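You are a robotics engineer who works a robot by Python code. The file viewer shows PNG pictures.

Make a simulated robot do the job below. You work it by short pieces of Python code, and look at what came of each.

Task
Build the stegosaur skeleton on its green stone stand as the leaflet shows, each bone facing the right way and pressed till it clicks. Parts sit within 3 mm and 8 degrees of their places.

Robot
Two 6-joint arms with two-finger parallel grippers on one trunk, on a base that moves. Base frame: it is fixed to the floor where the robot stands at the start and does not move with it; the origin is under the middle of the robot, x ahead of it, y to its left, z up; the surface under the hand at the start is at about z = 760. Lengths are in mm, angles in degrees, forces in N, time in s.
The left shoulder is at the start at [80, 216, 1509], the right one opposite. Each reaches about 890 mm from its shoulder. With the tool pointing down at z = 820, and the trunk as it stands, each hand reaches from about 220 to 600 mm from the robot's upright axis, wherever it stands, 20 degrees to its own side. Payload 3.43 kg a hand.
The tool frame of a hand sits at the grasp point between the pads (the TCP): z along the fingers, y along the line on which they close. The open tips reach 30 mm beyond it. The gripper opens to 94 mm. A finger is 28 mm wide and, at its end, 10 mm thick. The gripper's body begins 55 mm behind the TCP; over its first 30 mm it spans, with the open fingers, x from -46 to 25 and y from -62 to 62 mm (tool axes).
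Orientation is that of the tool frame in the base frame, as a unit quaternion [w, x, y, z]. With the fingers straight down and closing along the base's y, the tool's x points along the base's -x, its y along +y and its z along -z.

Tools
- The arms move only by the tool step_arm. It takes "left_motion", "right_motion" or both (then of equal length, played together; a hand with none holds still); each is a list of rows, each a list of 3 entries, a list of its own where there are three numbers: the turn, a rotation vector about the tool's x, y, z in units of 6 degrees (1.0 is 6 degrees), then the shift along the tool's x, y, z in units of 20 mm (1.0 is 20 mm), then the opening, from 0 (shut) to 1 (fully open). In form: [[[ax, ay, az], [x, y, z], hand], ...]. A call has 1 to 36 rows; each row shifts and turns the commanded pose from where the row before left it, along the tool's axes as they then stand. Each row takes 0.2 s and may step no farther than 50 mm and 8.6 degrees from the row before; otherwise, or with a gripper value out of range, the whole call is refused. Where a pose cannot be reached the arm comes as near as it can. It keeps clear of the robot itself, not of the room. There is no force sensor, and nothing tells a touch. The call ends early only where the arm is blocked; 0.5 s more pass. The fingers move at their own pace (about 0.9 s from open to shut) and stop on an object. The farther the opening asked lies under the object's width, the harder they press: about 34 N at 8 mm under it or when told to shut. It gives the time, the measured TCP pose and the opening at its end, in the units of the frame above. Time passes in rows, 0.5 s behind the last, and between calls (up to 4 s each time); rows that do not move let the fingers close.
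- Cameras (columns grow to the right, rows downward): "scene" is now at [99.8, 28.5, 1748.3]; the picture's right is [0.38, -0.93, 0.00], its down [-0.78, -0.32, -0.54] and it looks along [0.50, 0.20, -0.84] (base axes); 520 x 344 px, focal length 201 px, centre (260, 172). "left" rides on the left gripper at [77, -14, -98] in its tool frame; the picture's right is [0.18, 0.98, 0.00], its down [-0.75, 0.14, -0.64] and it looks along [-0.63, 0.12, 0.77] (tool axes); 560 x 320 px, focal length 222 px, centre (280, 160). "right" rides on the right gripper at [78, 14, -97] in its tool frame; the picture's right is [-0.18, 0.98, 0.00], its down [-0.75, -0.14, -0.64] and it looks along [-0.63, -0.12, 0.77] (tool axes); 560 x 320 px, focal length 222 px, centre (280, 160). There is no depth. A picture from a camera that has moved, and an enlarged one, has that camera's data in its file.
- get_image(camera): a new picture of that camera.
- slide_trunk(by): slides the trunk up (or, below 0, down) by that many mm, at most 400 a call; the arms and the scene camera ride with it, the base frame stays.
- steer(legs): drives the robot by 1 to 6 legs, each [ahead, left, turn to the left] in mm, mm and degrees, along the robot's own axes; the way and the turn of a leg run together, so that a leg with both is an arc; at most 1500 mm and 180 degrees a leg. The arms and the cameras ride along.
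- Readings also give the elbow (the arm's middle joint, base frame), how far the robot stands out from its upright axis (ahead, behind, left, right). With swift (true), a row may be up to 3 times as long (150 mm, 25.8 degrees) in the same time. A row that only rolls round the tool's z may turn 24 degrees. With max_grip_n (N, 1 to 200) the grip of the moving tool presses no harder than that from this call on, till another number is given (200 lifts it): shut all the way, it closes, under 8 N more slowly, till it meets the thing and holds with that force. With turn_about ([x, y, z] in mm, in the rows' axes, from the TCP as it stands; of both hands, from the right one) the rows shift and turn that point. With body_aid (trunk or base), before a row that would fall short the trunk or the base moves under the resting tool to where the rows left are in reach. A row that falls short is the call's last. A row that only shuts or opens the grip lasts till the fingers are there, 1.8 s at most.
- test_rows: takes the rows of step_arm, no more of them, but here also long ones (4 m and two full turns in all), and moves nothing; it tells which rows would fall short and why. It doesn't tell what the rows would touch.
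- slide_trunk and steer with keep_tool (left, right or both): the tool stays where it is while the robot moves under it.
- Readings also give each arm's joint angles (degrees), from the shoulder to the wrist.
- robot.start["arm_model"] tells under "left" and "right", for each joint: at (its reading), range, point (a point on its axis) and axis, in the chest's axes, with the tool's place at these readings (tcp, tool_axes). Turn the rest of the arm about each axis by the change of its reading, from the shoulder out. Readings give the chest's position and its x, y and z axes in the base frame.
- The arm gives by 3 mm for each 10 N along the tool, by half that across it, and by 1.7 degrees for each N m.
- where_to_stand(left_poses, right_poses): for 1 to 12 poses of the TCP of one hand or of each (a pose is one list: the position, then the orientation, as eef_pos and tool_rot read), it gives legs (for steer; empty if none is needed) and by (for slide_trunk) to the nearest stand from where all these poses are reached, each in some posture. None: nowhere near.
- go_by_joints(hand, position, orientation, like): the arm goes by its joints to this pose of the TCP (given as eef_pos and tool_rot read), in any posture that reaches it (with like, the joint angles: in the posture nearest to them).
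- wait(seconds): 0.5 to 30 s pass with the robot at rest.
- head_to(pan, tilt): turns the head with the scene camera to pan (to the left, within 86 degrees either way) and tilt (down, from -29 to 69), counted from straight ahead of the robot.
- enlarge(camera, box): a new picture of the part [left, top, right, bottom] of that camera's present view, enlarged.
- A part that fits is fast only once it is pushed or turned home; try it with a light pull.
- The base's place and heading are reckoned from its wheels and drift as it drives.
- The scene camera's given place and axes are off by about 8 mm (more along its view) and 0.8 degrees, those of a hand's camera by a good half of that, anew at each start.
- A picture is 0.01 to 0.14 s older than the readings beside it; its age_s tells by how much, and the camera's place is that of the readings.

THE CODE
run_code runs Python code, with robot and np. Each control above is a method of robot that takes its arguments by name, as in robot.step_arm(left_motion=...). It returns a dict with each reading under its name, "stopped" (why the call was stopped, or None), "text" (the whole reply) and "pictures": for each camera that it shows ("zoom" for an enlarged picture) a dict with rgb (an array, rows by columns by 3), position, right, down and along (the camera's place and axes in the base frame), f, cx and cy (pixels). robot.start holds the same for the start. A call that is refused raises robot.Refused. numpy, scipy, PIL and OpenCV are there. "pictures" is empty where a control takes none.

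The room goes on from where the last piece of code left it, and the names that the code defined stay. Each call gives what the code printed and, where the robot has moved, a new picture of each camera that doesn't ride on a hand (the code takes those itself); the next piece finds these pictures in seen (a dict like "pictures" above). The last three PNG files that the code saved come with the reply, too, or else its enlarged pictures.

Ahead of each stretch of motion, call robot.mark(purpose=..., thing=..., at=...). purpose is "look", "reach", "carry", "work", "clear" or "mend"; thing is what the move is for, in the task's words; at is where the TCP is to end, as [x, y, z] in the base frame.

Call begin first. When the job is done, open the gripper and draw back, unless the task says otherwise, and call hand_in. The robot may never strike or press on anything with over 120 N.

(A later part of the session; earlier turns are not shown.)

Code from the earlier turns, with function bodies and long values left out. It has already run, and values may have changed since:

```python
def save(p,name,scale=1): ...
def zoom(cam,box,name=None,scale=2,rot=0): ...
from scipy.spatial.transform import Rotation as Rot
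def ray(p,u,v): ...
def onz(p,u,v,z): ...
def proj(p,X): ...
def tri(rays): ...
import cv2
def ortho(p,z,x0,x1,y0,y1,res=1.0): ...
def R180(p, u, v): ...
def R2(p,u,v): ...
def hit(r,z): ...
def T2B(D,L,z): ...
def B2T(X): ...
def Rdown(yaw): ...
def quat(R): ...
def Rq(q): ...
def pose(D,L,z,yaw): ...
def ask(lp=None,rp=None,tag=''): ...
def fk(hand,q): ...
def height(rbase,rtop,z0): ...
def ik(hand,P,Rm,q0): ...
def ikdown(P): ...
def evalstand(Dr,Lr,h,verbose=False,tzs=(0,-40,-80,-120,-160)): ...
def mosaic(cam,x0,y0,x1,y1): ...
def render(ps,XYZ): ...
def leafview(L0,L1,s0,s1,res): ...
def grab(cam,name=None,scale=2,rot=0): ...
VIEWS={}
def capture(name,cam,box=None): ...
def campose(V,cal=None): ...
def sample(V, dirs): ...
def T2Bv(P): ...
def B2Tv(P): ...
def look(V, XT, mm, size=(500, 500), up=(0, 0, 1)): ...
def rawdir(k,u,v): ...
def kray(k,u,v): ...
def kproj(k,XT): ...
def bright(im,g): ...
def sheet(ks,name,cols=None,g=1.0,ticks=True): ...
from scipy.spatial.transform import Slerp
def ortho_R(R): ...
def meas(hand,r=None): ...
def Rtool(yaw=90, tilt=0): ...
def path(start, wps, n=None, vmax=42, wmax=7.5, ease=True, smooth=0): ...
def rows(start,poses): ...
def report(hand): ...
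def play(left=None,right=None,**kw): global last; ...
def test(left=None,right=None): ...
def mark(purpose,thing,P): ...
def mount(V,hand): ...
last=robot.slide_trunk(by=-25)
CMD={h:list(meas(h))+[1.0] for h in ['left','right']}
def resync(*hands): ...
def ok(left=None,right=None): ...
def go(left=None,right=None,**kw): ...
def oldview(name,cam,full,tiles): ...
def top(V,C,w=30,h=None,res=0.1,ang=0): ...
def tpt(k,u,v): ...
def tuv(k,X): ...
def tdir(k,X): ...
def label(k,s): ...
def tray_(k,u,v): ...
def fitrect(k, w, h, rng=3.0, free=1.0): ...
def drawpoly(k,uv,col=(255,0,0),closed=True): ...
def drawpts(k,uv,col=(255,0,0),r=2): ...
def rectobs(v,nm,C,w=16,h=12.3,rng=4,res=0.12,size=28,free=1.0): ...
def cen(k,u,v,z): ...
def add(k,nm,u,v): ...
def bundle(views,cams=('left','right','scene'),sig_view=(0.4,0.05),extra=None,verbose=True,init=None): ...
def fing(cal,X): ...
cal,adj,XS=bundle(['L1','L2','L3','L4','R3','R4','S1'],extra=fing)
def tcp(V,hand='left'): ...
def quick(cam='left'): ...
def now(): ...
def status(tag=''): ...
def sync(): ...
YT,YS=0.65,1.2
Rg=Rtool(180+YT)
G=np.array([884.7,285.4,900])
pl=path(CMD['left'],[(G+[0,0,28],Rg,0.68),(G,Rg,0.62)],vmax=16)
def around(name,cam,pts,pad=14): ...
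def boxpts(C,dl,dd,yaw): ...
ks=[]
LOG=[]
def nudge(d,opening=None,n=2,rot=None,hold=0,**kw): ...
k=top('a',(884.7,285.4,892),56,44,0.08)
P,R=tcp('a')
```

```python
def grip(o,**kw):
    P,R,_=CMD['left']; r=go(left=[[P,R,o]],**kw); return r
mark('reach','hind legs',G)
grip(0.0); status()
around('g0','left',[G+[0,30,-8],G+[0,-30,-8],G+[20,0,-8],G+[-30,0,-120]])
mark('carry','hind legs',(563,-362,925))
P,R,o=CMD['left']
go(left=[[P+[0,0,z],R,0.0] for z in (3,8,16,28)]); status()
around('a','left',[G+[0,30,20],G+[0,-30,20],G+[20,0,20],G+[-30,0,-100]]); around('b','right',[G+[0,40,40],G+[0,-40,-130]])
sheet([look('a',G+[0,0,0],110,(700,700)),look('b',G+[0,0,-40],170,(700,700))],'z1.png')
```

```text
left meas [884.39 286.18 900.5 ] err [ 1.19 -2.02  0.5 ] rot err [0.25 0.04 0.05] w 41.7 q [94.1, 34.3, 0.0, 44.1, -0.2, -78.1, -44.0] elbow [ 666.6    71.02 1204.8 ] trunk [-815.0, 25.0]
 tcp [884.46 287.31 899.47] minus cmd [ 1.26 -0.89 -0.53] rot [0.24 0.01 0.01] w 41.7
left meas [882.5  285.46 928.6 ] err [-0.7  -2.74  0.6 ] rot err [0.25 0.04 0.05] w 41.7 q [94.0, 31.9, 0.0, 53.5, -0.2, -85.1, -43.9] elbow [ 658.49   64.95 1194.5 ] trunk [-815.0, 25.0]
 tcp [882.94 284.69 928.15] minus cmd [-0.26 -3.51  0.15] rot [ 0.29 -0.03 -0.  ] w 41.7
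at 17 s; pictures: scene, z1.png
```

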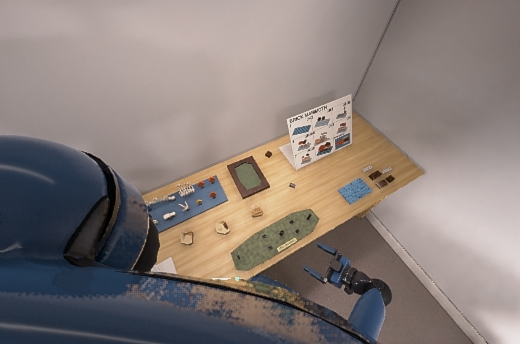

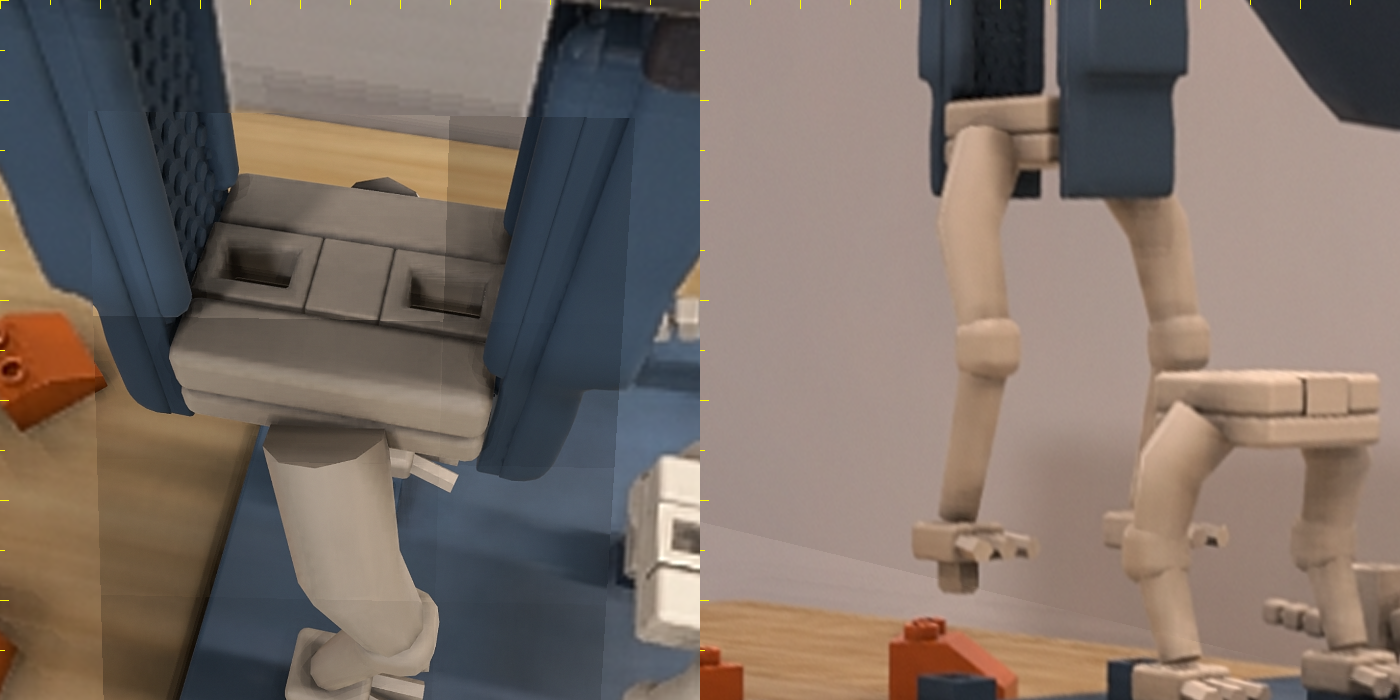

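```python
capture('L5','left',[200,0,400,110]); VIEWS['L5']['tiles']+=VIEWS['a']['tiles']
P5,R5=tcp('L5'); Pg,Rg0=tcp('g0'); print(Pg,P5)
def toolview(V,p,w,h=None,res=0.1):
    # picture of the tool-frame plane z=p[2], as if the tool stood exactly upright
    if isinstance(V,str): V=VIEWS[V]
    P,R=tcp(V); h=h or w; W,H=int(round(w/res)),int(round(h/res))
    eu=R@np.array([0,-1,0.]); ev=R@np.array([1,0,0.]); C=P+R@np.array(p,float)
    uu,vv=np.meshgrid((np.arange(W)+.5-W/2)*res,(np.arange(H)+.5-H/2)*res)
    X=C+uu[...,None]*eu+vv[...,None]*ev; o,Rc=campose(V)
    return dict(rgb=sample(V,(T2Bv(X)-o)@Rc),V=V,C=C,eu=eu,ev=ev,res=res,W=W,H=H,o=o,R=Rc)
ks=[label(top('L4',(855.7,287,789.6),44,44,0.1,YT),'L4'),label(toolview('g0',(29,0,110),44),'g0'),label(toolview('L5',(29,0,110),44),'L5')]
ks+=[label(top('L5',(856,287,781.6),44,44,0.1,YT),'holder'),label(toolview('g0',(0,0,7.5),44),'g0'),label(toolview('L5',(0,0,7.5),44),'L5')]
sheet(ks,'z1.png',cols=3)
```

```text
[884.46 287.31 899.47] [882.94 284.69 928.15]
at 17 s; pictures: z1.png
```

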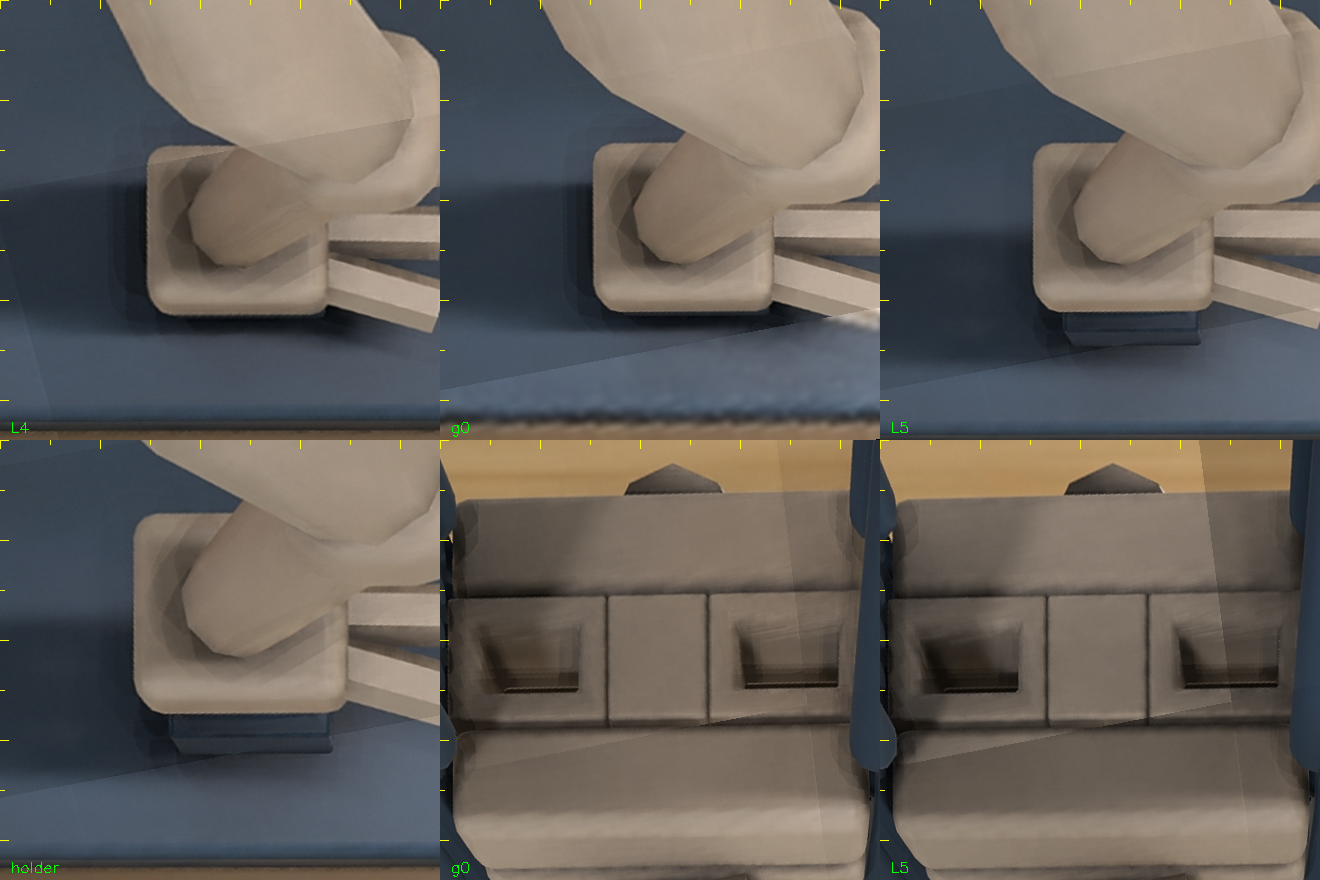

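```python
def Rx(a): return Rot.from_euler('x',a,degrees=True).as_matrix()
def Ry(a): return Rot.from_euler('y',a,degrees=True).as_matrix()
def Rz(a): return Rot.from_euler('z',a,degrees=True).as_matrix()
ph=np.array([-0.25,-2.5,117.9]); Rp=Rtool(180+YS)@Rx(-1.3)
HC=np.array([563.45,-362.5,781.6])
Pp=HC-Rp@ph; print(Pp)
CMD['left'][0]=CMD['left'][0]+np.array([0.5,-2.2,0])   # steady offset between aim and readings
R=CMD['left'][1]
pl=path(CMD['left'],[((882,280,990),R,0),((868,150,1002),R,0),((850,-110,1002),Rp,0),((720,-300,965),Rp,0),(Pp+[25,5,50],Rp,0),(Pp+[0,0,30],Rp,0),(Pp+[0,0,16],Rp,0)],vmax=40,smooth=1)
print(len(pl),[np.round(p[0]) for p in pl])
mark('carry','hind legs',Pp)
go(left=pl); status()
around('a','left',[HC+[-45,25,0],HC+[-45,-25,0],HC+[40,0,30]]); around('b','right',[HC+[-35,25,40],HC+[35,-25,-10],HC+[-35,0,-10]])
sheet([look('a',HC+[-29,0,10],60,(600,600)),look('b',HC+[0,0,10],80,(800,600))],'z1.png',g=0.7)
```

```text
[ 563.2  -362.68  899.53]
23 [array([883., 284., 953.]), array([881., 272., 979.]), array([878., 242., 993.]), array([874., 203., 997.]), array([ 870.,  164., 1000.]), array([ 866.,  124., 1002.]), array([ 863.,   84., 1002.]), array([ 861.,   44., 1002.]), array([ 858.,    5., 1002.]), array([ 855.,  -35., 1002.]), array([ 852.,  -75., 1002.]), array([ 843., -112., 1000.]), array([ 825., -147.,  995.]), array([ 803., -179.,  989.]), array([ 780., -212.,  982.]), array([ 758., -244.,  976.]), array([ 735., -276.,  970.]), array([ 707., -302.,  964.]), array([ 673., -320.,  960.]), array([ 637., -336.,  955.]), array([ 601., -351.,  948.]), array([ 575., -360.,  933.]), array([ 563., -363.,  916.])]
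left meas [ 563.36 -363.37  911.  ] err [ 0.15 -0.69 -4.53] rot err [ 0.01 -0.08 -0.14] w 41.7 q [-27.7, -11.8, 0.0, 107.6, -0.4, -97.0, 78.2] elbow [ 491.47  -55.03 1121.3 ] trunk [-815.0, 25.0]
 tcp [ 563.8  -361.91  912.06] minus cmd [ 0.59  0.77 -3.46] rot [-0.07 -0.01 -0.06] w 41.7
at 22 s; pictures: scene, z1.png
```

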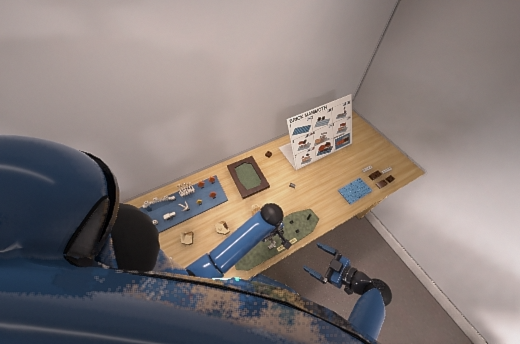

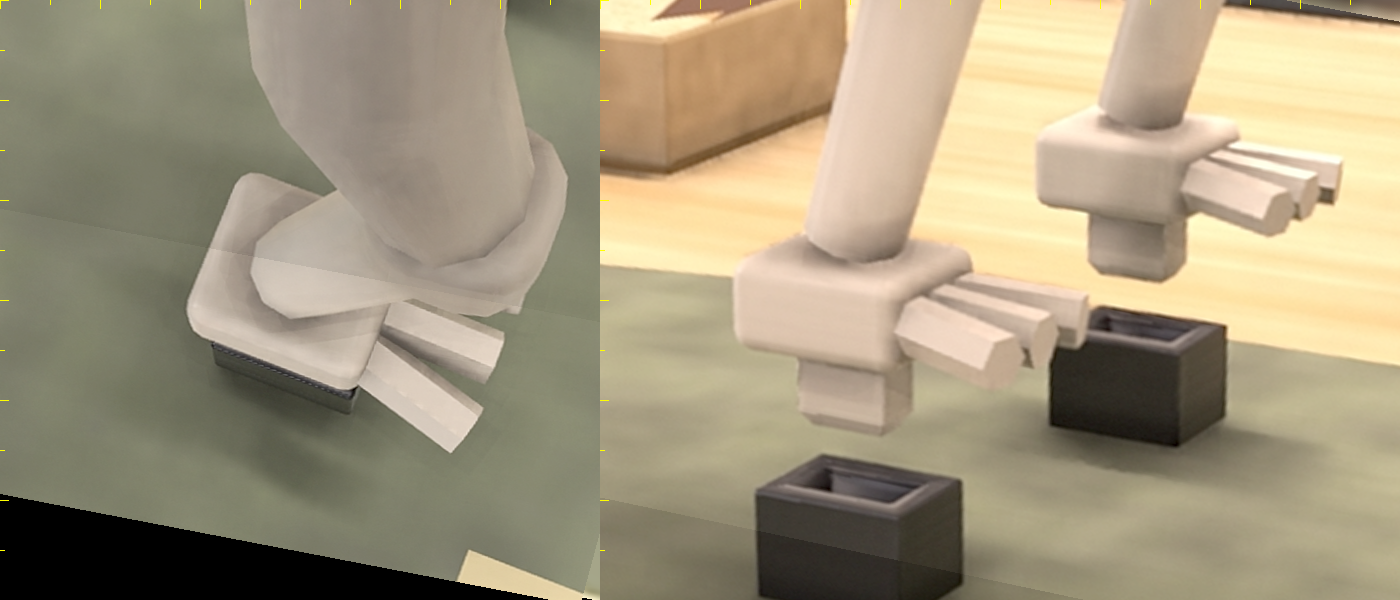

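```python
SK={n:XS[n].copy() for n in ['hf','hn','ff','fn','rib']}
def boxwire(k,C,dl,dd,h,yaw,col=(255,0,0),pr=None):
    pr=pr or (lambda X:kproj(k,X)); T=boxpts(C,dl,dd,yaw); B=T-[0,0,h]
    drawpoly(k,pr(T),col); drawpoly(k,pr(B),col)
    for a,b in zip(T,B): drawpoly(k,pr(np.array([a,b])),col,False)
P,R=tcp('a')
k=look('a',SK['hn']+[0,0,3],36,(600,600),up=(1,0,0)); boxwire(k,SK['hn'],16,12.2,10,YS)
ft=P+R@(ph+[29.05,0,-8]); boxwire(k,ft,18,15,8,YS,(0,255,255)); print(ft)
k2=look('b',HC+[0,0,10],80,(800,600))
for n,s in [('hn',1),('hf',-1)]:
    boxwire(k2,SK[n],16,12.2,10,YS); boxwire(k2,P+R@(ph+[s*29.05,0,0]),9.6,6,7.5,YS,(0,255,255))
sheet([k,k2],'z1.png',g=0.7)
```

```text
[ 535.02 -362.62  802.13]
at 22 s; pictures: z1.png
```

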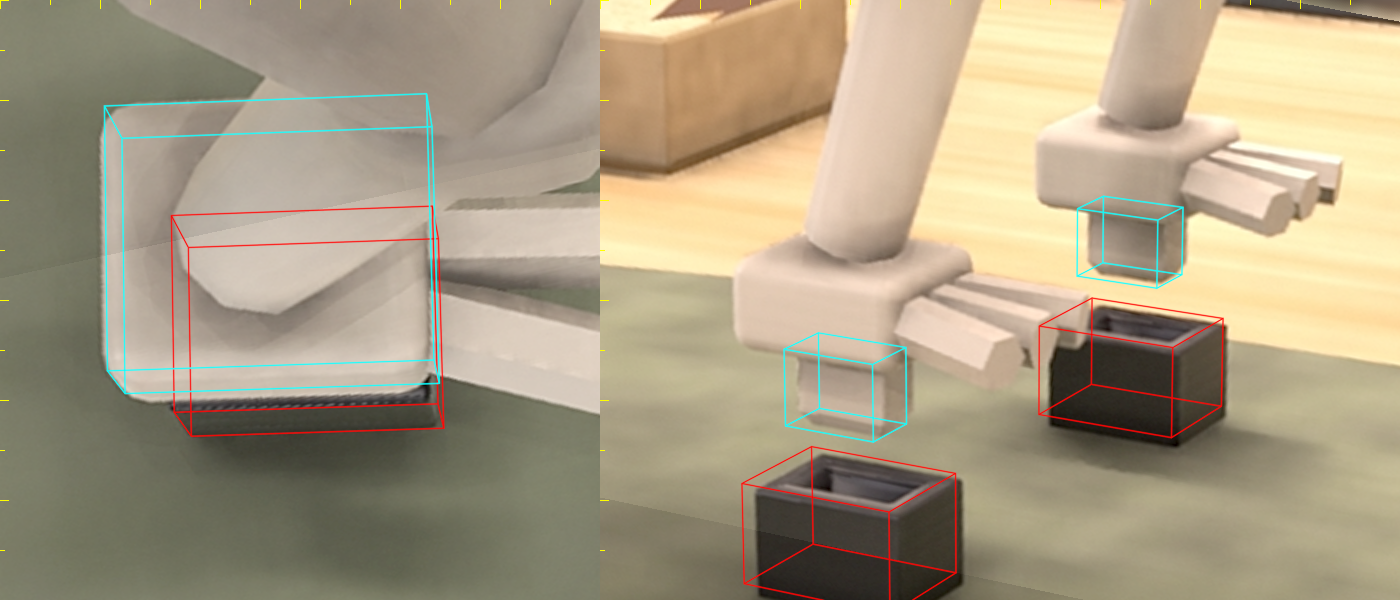

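```python
def zrun(zs,xy=(0,0),**kw):
    P,R,o=CMD['left']; r=go(left=[[P+[xy[0],xy[1],z],R,o] for z in zs],**kw); status(); return r
mark('work','hind legs',Pp)
zrun([-3,-7,-10,-13,-16,-19],xy=(-0.1,-0.5))
around('b','right',[HC+[-35,25,40],HC+[35,-25,-10],HC+[-35,0,-10]]); around('a','left',[HC+[-45,25,0],HC+[-45,-25,0],HC+[10,30,110],HC+[10,-30,110]])
sheet([toolview('a',(0,0,7.5),60),look('b',HC+[0,0,10],80,(800,600))],'z1.png',g=0.7)
```

```text
left meas [ 563.88 -363.01  897.4 ] err [0.77 0.17 0.87] rot err [ 0.01 -0.08 -0.14] w 41.7 q [-27.6, -11.5, 0.0, 104.7, -0.3, -94.6, 78.1] elbow [ 494.85  -58.53 1123.3 ] trunk [-815.0, 25.0]
 tcp [ 564.63 -362.35  898.31] minus cmd [1.53 0.83 1.78] rot [-0.1  -0.13 -0.09] w 41.7
at 24 s; pictures: scene, z1.png
```

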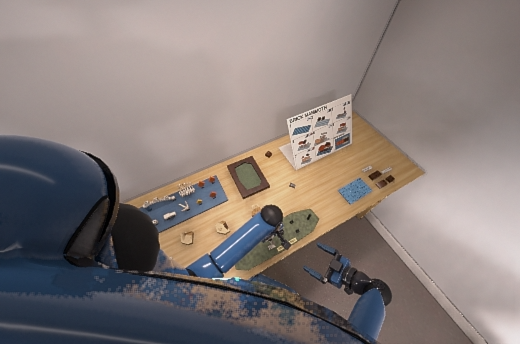

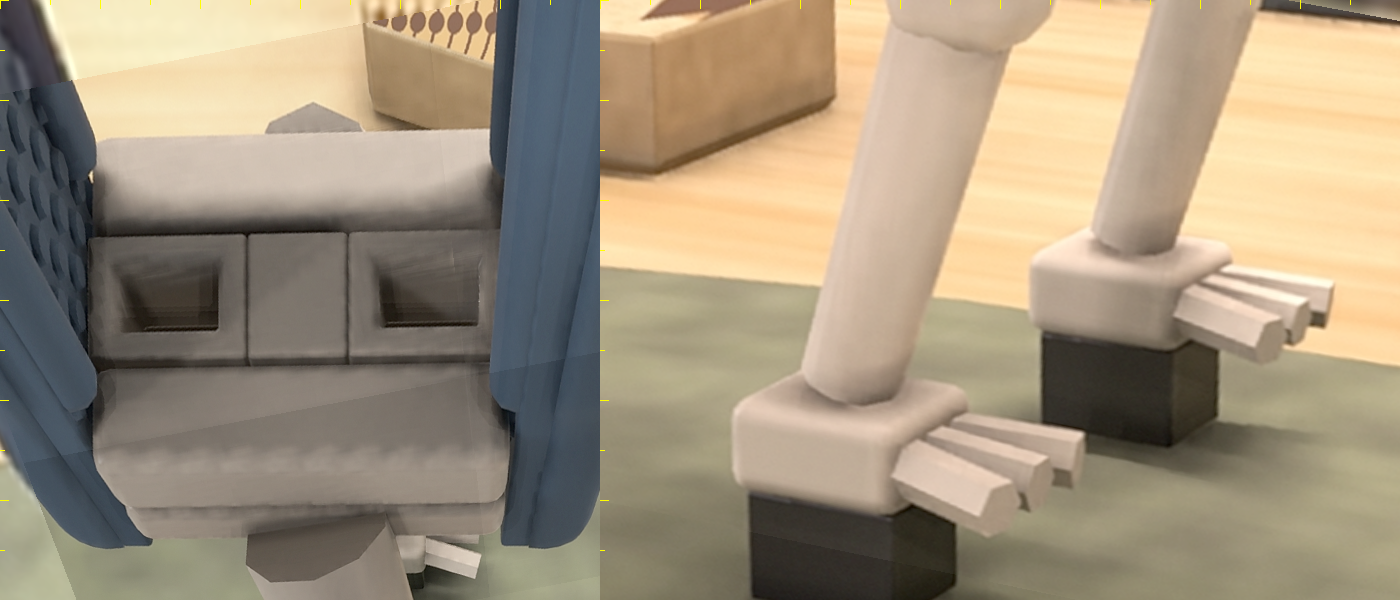

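```python
mark('work','hind legs',Pp)
zrun([4,8.5])
around('c','right',[HC+[-35,25,40],HC+[35,-25,-10],HC+[-35,0,-10]])
sheet([look('b',HC+[0,0,10],70,(700,600)),look('c',HC+[0,0,10],70,(700,600))],'z1.png',g=0.7)
```

```text
left meas [ 565.21 -362.88  899.6 ] err [ 2.11  0.3  -5.43] rot err [ 0.15 -0.   -0.36] w 41.7 q [-27.5, -11.6, 0.0, 105.2, -0.4, -95.1, 77.8] elbow [ 492.27  -58.48 1121.6 ] trunk [-815.0, 25.0]
 tcp [ 565.86 -362.95  899.  ] minus cmd [ 2.76  0.23 -6.03] rot [ 0.17  0.02 -0.4 ] w 41.7
at 25 s; pictures: scene, z1.png
```

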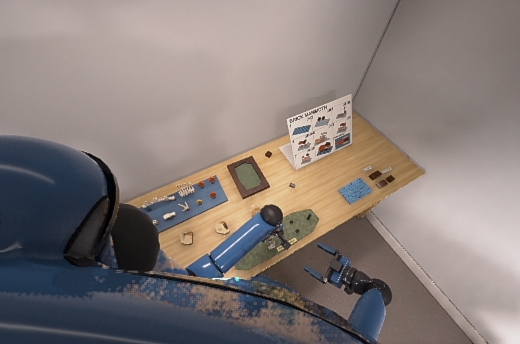

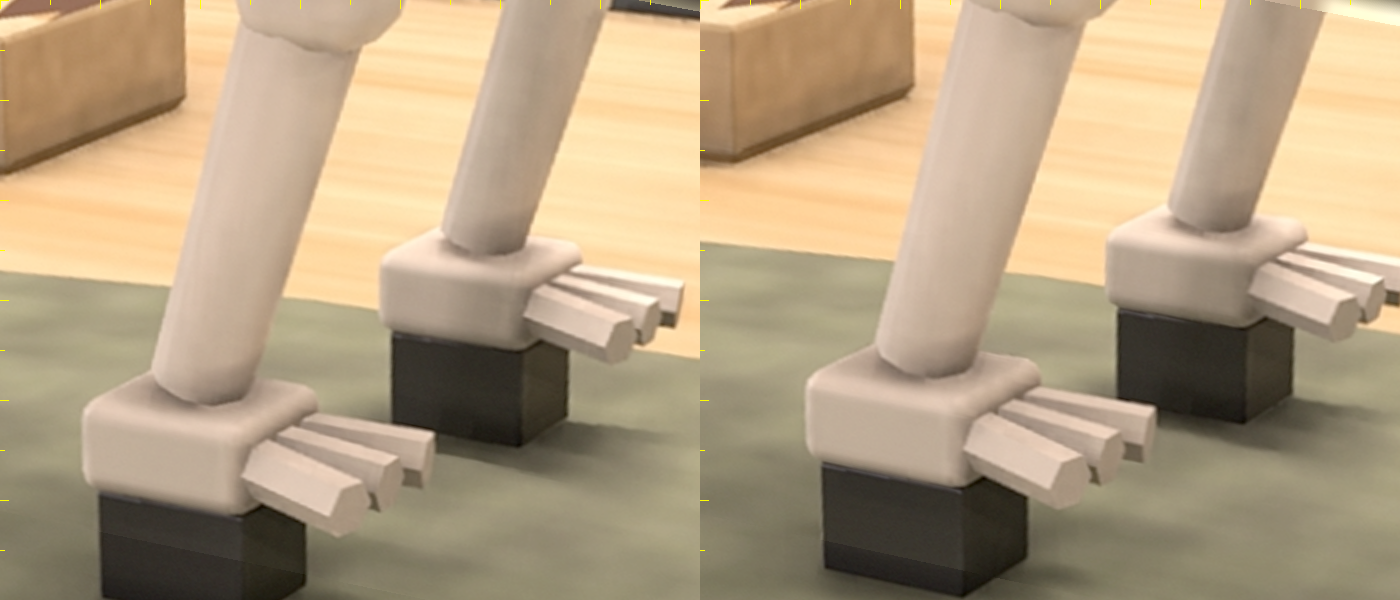

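```python
mark('clear','hind legs',Pp+[0,0,50])
P,R,o=CMD['left']
go(left=[[P+[0,0,-3.0],R,0],[P+[0,0,-3.0],R,0.68]]); status()
around('d','right',[HC+[-35,25,40],HC+[35,-25,-10],HC+[-35,0,-10]])
GF=np.array([885.4,204.9,856.4+8]); P,R,o=CMD['left']
pl=path(CMD['left'],[(P+[0,0,42],R,0.68),((640,-345,955),Rg,0.68),((730,-290,955),Rg,0.68),((850,-110,940),Rg,0.68),((882,130,925),Rg,0.68),(GF+[0,0,45],Rg,0.68)],vmax=44,smooth=1)
mark('reach','front legs',GF)
go(left=pl); status()
around('a','left',[GF+[20,30,-8],GF+[-20,-30,-8],GF+[-35,0,-80]]); 
k=top('a',(885.4,204.9,856.4),56,48,0.08); drawpoly(k,tuv(k,boxpts((885.4,204.9,856.4),42.4,12.4,YT)))
sheet([k,look('d',HC+[0,0,10],70,(700,600))],'z1.png')
```

```text
left meas [ 564.24 -363.52  899.7 ] err [ 1.13 -0.34 -2.33] rot err [ 0.12 -0.12  0.  ] w 63.7 q [-27.6, -11.6, 0.0, 105.2, -0.4, -94.9, 78.3] elbow [ 489.1   -56.88 1118.9 ] trunk [-815.0, 25.0]
 tcp [ 564.15 -363.65  900.43] minus cmd [ 1.05 -0.47 -1.59] rot [ 0.2  -0.07  0.04] w 63.7
left meas [885.38 207.82 908.6 ] err [-0.02  2.92 -0.8 ] rot err [-0.04 -0.11  0.3 ] w 63.7 q [87.6, 22.3, 0.0, 65.3, 0.2, -87.5, -37.3] elbow [ 636.62   11.85 1165.2 ] trunk [-815.0, 25.0]
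 tcp [885.41 208.38 906.59] minus cmd [ 0.01  3.48 -2.81] rot [-0.05 -0.13  0.09] w 63.7
at 30 s; pictures: scene, z1.png
```

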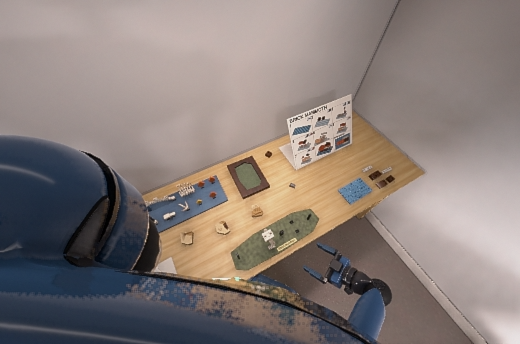

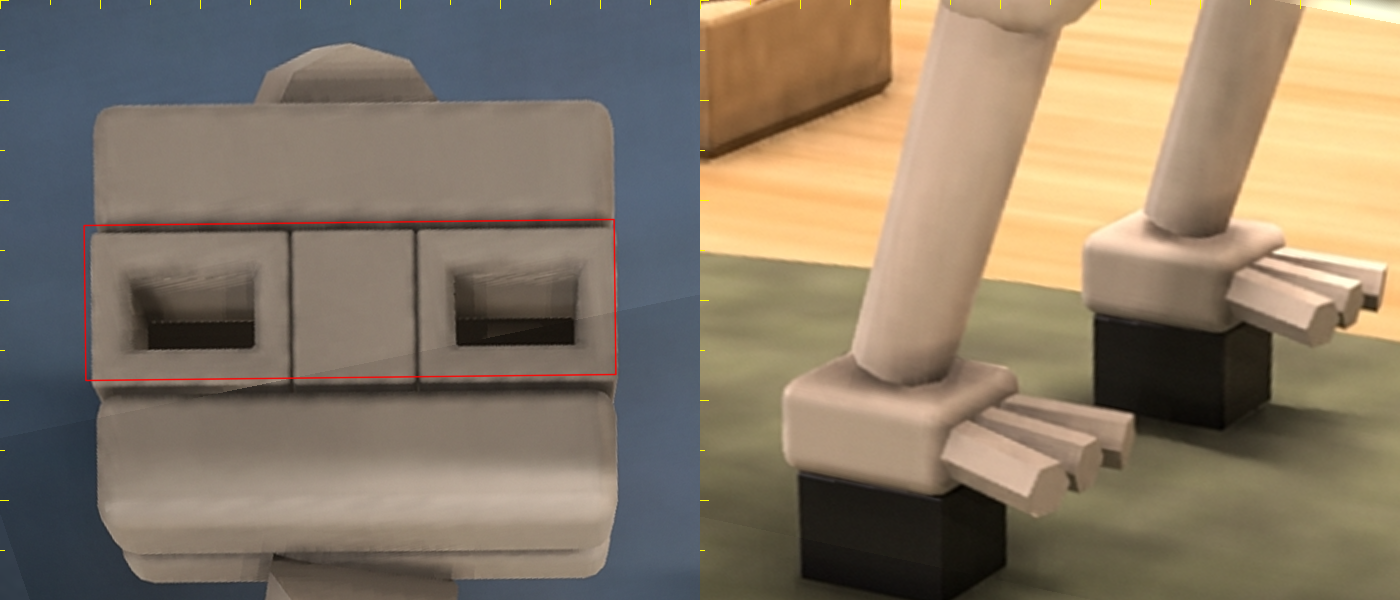

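```python
def shiftrun(d,opening=None,steps=(0.3,0.6,0.85,1.0),R=None,lead=True,**kw):
    # sideways part early, height spread over the rows
    P,R0,o=CMD['left']; d=np.array(d,float); R=R0 if R is None else R; o2=o if opening is None else opening; pl=[]
    for i,s in enumerate(steps):
        sx=min(1,2*s) if lead else s
        pl.append([P+[d[0]*sx,d[1]*sx,d[2]*s],Slerp([0,1],Rot.from_matrix([R0,R]))(sx).as_matrix(),o+(o2-o)*s])
    r=go(left=pl,**kw); status(); return r
mark('reach','front legs',GF)
shiftrun((-0.3,-3.3,-43),opening=0.56)
def blockcheck(C,name='a',yaw=YT):
    C=np.array(C); around(name,'left',[C+[20,28,0],C+[-20,-28,0],C+[20,-28,0],C+[-20,28,0]],pad=6)
    k=top(name,C,56,48,0.08); drawpoly(k,tuv(k,boxpts(C,42.4,12.4,yaw)))
    P,R=tcp(name); drawpts(k,tuv(k,P+R@[0,0,P[2]-C[2]]),(0,255,255),3); print('tcp px',tuv(k,P+R@[0,0,P[2]-C[2]])); return k
sheet([blockcheck((885.4,204.9,856.4))],'z1.png')
```

```text
left meas [886.75 202.45 866.9 ] err [1.65 0.85 0.5 ] rot err [-0.14 -0.07  0.3 ] w 52.6 q [86.8, 23.7, 0.0, 55.6, 0.1, -79.3, -36.6] elbow [ 642.7    18.05 1167.9 ] trunk [-815.0, 25.0]
 tcp [886.39 201.76 867.23] minus cmd [1.29 0.16 0.83] rot [-0.06 -0.09  0.12] w 52.6
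tcp px [389.41 287.39]
at 32 s; pictures: scene, z1.png
```

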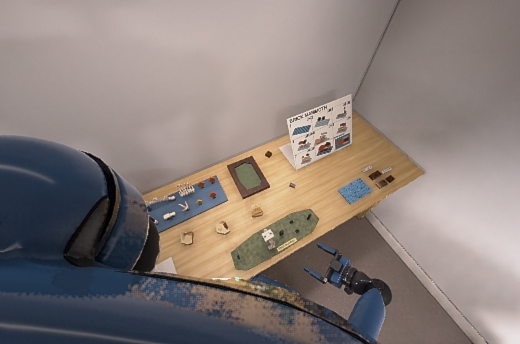

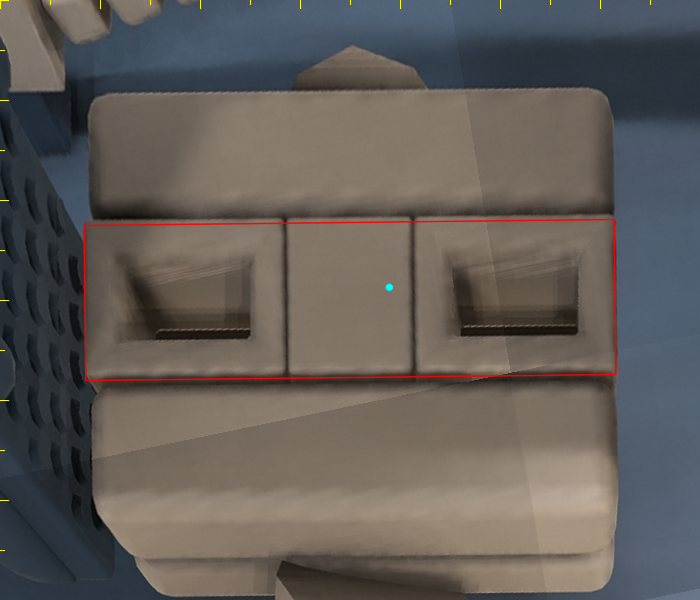

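```python
status(); print(last['clock'])
last=robot.wait(seconds=0.5); print(last['clock']); report('left'); status()
sheet([blockcheck((885.4,204.9,856.4))],'z1.png')
```

```text
tcp [886.39 201.76 867.23] minus cmd [1.29 0.16 0.83] rot [-0.06 -0.09  0.12] w 52.6
31.9
32.4
left meas [886.69 202.37 866.8 ] err [1.59 0.77 0.4 ] rot err [-0.14 -0.07  0.3 ] w 52.6 q [86.8, 23.7, 0.0, 55.6, 0.1, -79.3, -36.6] elbow [ 642.7    18.05 1167.9 ] trunk [-815.0, 25.0]
 tcp [886.32 201.66 867.12] minus cmd [1.22 0.06 0.72] rot [-0.07 -0.08  0.11] w 52.6
tcp px [390.63 288.29]
at 32 s; pictures: scene, z1.png
```

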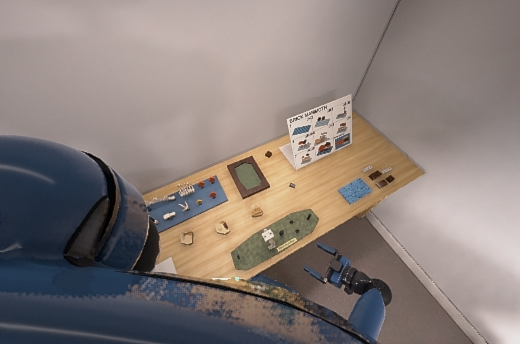

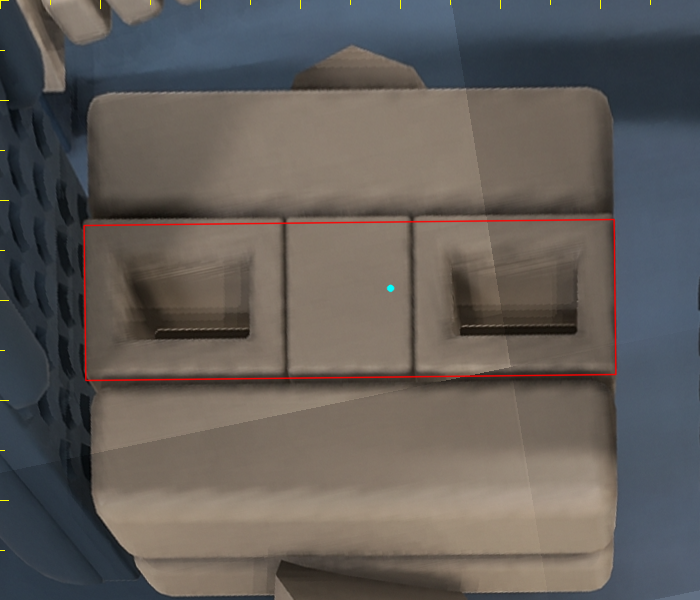

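```python
mark('reach','front legs',GF)
nudge((-0.7,2.8,-1.5),opening=0.52)
k0=blockcheck((885.4,204.9,856.4)); sheet([k0],'z1.png')
```

```text
left meas [884.95 205.9  864.7 ] err [ 0.55  1.5  -0.2 ] rot err [-0.14 -0.07  0.05] w 48.6 q [87.2, 24.2, 0.0, 54.4, 0.1, -78.6, -37.0] elbow [ 644.13   19.48 1168.2 ] trunk [-815.0, 25.0]
 tcp [884.94 204.98 864.14] minus cmd [ 0.54  0.58 -0.76] rot [-0.21 -0.13  0.1 ] w 48.6
tcp px [349.33 305.54]
at 33 s; pictures: scene, z1.png
```

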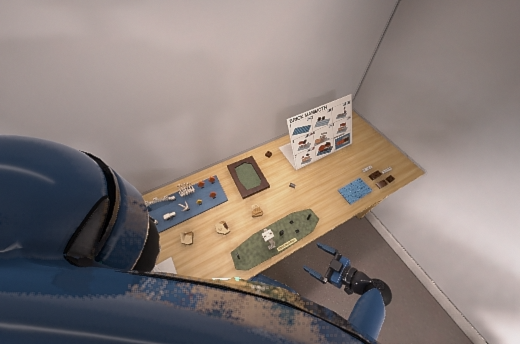

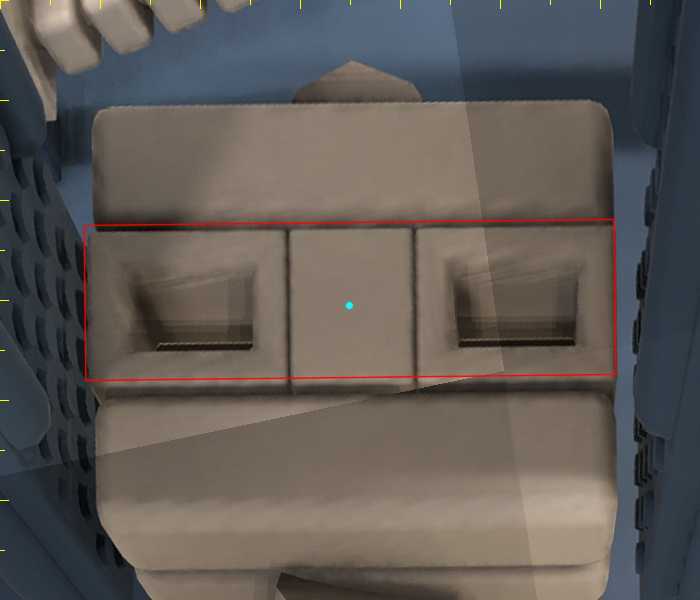

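```python
grip(0.0); status()
around('g0','left',[GF+[0,30,-8],GF+[0,-30,-8],GF+[20,0,-8],GF+[-40,0,-85]],pad=8)
sheet([toolview('g0',(25,0,74.7),50),toolview('g0',(0,0,7.9),50)],'z1.png')
```

```text
left meas [885.27 205.66 864.7 ] err [ 0.87  1.26 -0.2 ] rot err [ 0.22 -0.07  0.05] w 41.6 q [87.1, 24.1, 0.0, 54.6, 0.0, -78.5, -36.9] elbow [ 643.05   19.53 1169.4 ] trunk [-815.0, 25.0]
 tcp [886.53 204.34 863.68] minus cmd [ 2.13 -0.06 -1.22] rot [ 0.09 -0.17  0.2 ] w 41.6
at 35 s; pictures: scene, z1.png
```

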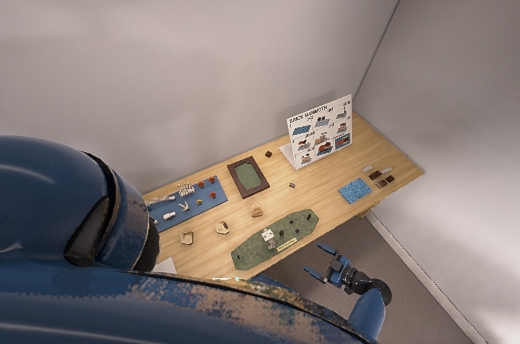

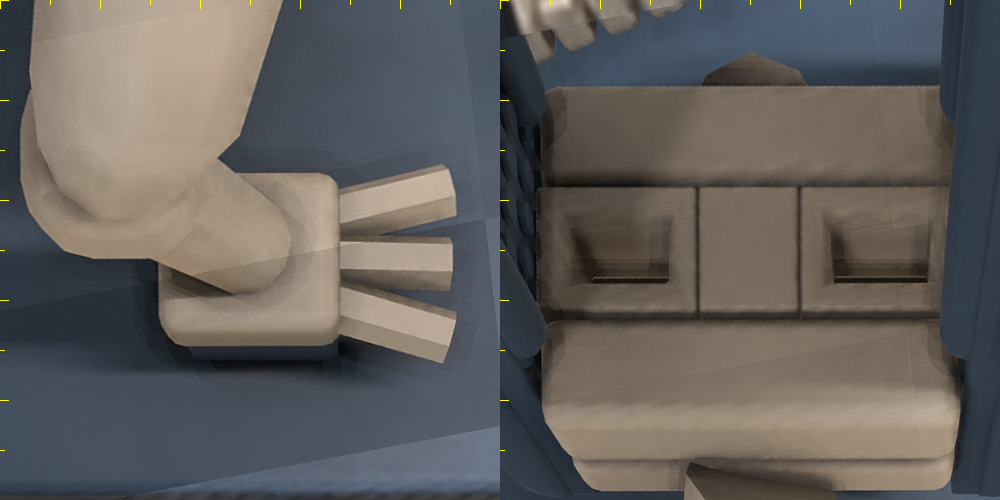

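```python
def carry(wps,lift=(3,8,17),tail=(7,2.5,0),vmax=42,**kw):
    # slow straight lift, a smooth way through wps, and a gentle vertical end at the last one
    P,R,o=CMD['left']; pl=[[P+[0,0,z],R,o] for z in lift]; st=pl[-1] if pl else CMD['left']
    E=wps[-1]; up=np.array([0,0,1.])
    pl+=path(st,list(wps[:-1])+[(np.array(E[0])+up*16,E[1],E[2])],vmax=vmax,smooth=1)
    pl+=[[np.array(E[0])+up*z,E[1],E[2]] for z in tail]
    print(len(pl),'rows'); r=go(left=pl,**kw); status(); return r
pf=np.array([-0.2,0,82.7]); RS=Rtool(180+YS); FC=np.array([566.8,-512.6,781.6]); Pp=FC-RS@pf
OFF=np.array([1.0,0.2,-0.7])
mark('carry','front legs',Pp)
R=CMD['left'][1]
carry([((884,195,945),R,0),((868,60,952),R,0),((845,-130,952),RS,0),((720,-380,935),RS,0),((610,-495,910),RS,0),(Pp-OFF+[0,0,14],RS,0)])
def feetcheck(C,hs,p):
    around('a','left',[C+[-hs-15,22,0],C+[-hs-15,-22,0],C+[-hs+15,0,25]],pad=6); around('b','right',[C+[-hs,20,30],C+[hs,-20,30],C+[-hs,-20,-10],C+[-hs,20,-10]],pad=6)
    P,R=tcp('a'); near=C+Rz(YS)@[-hs,0,0]
    k=look('a',near+[0,0,3],36,(600,600),up=(1,0,0)); boxwire(k,near,16,12.2,10,YS)
    ft=P+R@(p+[hs,0,-8]); boxwire(k,ft,18,15,8,YS,(0,255,255)); print('foot minus socket',ft-[0,0,8]-near)
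    sheet([k,look('b',C+[0,0,8],64,(800,600))],'z1.png',g=0.7)
feetcheck(FC,25,pf)
```

```text
29 rows
left meas [ 568.02 -512.74  876.2 ] err [ 2.42  0.06 -2.8 ] rot err [0.14 0.07 0.22] w 41.6 q [-31.6, 11.8, 0.0, 74.8, 0.1, -86.7, 82.4] elbow [ 516.7  -205.69 1135.1 ] trunk [-815.0, 25.0]
 tcp [ 566.87 -512.64  875.75] minus cmd [ 1.27  0.17 -3.25] rot [0.19 0.02 0.27] w 41.6
foot minus socket [ 0.24  0.1  11.46]
at 41 s; pictures: scene, z1.png
```

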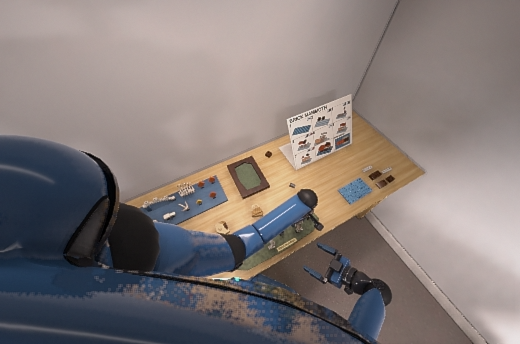

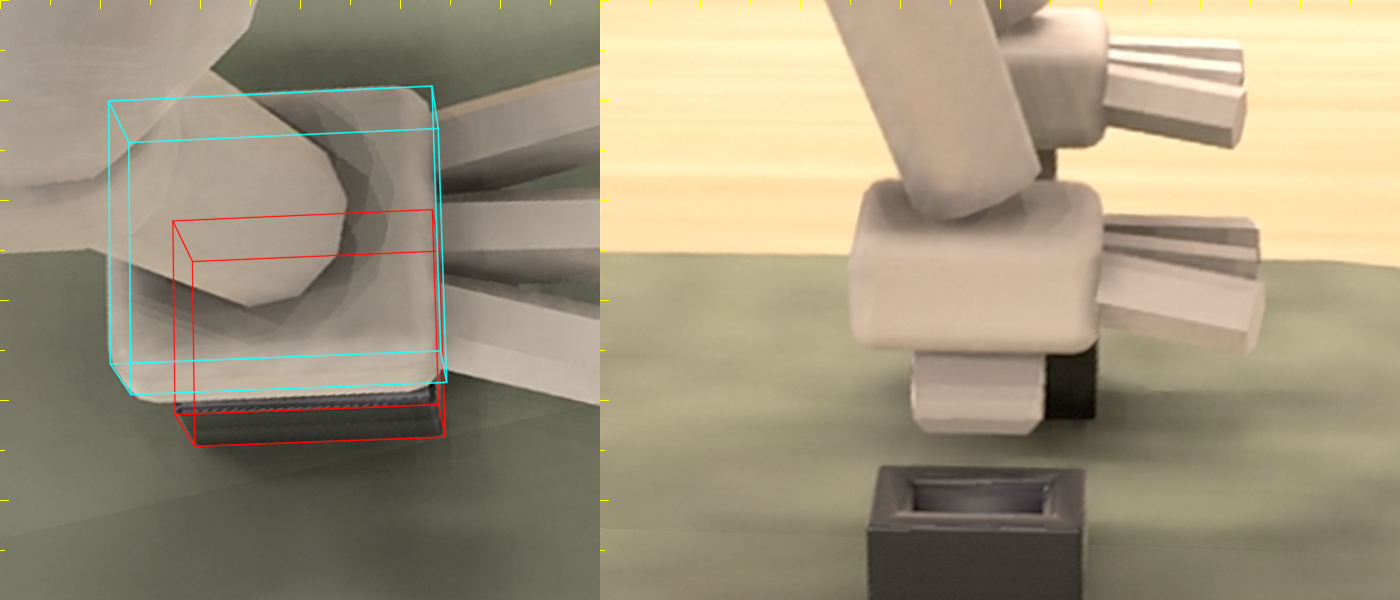

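```python
mark('work','front legs',Pp)
zrun([-3,-7,-10,-13,-16,-19])
pts=[FC+[-25,20,30],FC+[25,-20,30],FC+[-25,-20,-10],FC+[-25,20,-10]]
around('b','right',pts,pad=6)
zrun([4,7.3])
around('c','right',pts,pad=6)
sheet([look(v,FC+[0,0,4],56,(700,600)) for v in 'bc'],'z1.png',g=0.7)
```

```text
left meas [ 567.74 -511.79  861.4 ] err [2.14 1.02 1.4 ] rot err [ 0.07 -0.14  0.11] w 41.6 q [-31.6, 12.5, 0.0, 71.2, -0.2, -83.7, 82.4] elbow [ 519.32 -206.01 1138.9 ] trunk [-815.0, 25.0]
 tcp [ 567.45 -511.77  862.19] minus cmd [1.85 1.03 2.19] rot [-0.07 -0.13  0.09] w 41.6
left meas [ 567.24 -511.79  861.5 ] err [ 1.64  1.02 -5.8 ] rot err [-0.1  -0.33  0.22] w 41.6 q [-31.8, 12.0, 0.0, 72.1, -0.3, -84.0, 82.6] elbow [ 515.4  -202.24 1137.6 ] trunk [-815.0, 25.0]
 tcp [ 568.16 -512.42  863.05] minus cmd [ 2.56  0.39 -4.25] rot [ 0.02 -0.31  0.09] w 41.6
at 43 s; pictures: scene, z1.png
```

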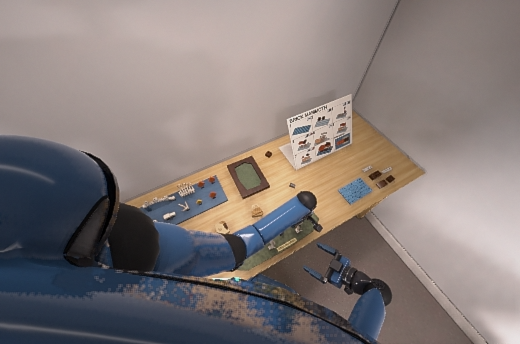

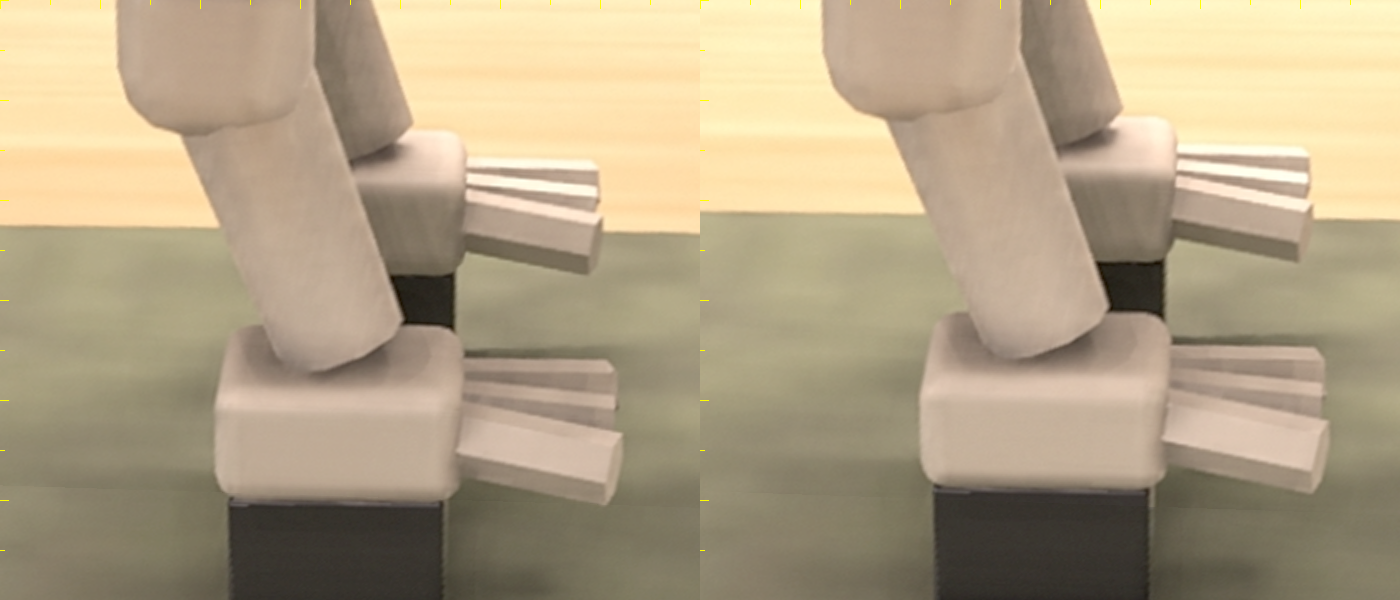

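```python
k=top('L3',(1000,0,763),300,240,0.4); 
for D in range(900,1121,20): drawpoly(k,tuv(k,[(D,150,763),(D,135,763)]),closed=False); cv2.putText(k['ov'],str(D),(40,int(tuv(k,(D,0,763))[1])+4),0,0.4,(255,0,0))
k2=top('L1',(1040,-100,763),300,240,0.4)
for D in range(940,1141,20): drawpoly(k2,tuv(k2,[(D,50,763),(D,35,763)]),closed=False); cv2.putText(k2['ov'],str(D),(40,int(tuv(k2,(D,0,763))[1])+4),0,0.4,(255,0,0))
sheet([k,k2],'z1.png')
def plane(V,C,eu,ev,w,h,res):
    if isinstance(V,str): V=VIEWS[V]
    W,H=int(round(w/res)),int(round(h/res)); eu=np.array(eu,float); ev=np.array(ev,float)
    uu,vv=np.meshgrid((np.arange(W)+.5-W/2)*res,(np.arange(H)+.5-H/2)*res)
    X=np.array(C,float)+uu[...,None]*eu+vv[...,None]*ev; o,R=campose(V)
    return dict(rgb=sample(V,(T2Bv(X)-o)@R),V=V,C=np.array(C,float),eu=eu,ev=ev,res=res,W=W,H=H,o=o,R=R)
sheet([label(plane('L3',(975.8,L,815),(-1,0,0),(0,0,-1),80,80,0.2),str(L)) for L in (-83.2,-107.4,-119.4)]+[label(plane('R3',(975.8,L,815),(-1,0,0),(0,0,-1),80,80,0.2),str(L)) for L in (-83.2,-107.4,-119.4)],'z2.png',cols=3)
sheet([plane(v,(975.8-6,-113,800),(0,-1,0),(0,0,-1),90,70,0.13) for v in ['L1','L2']],'z3.png')
```

```text
at 43 s; pictures: z1.png, z2.png, z3.png
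```

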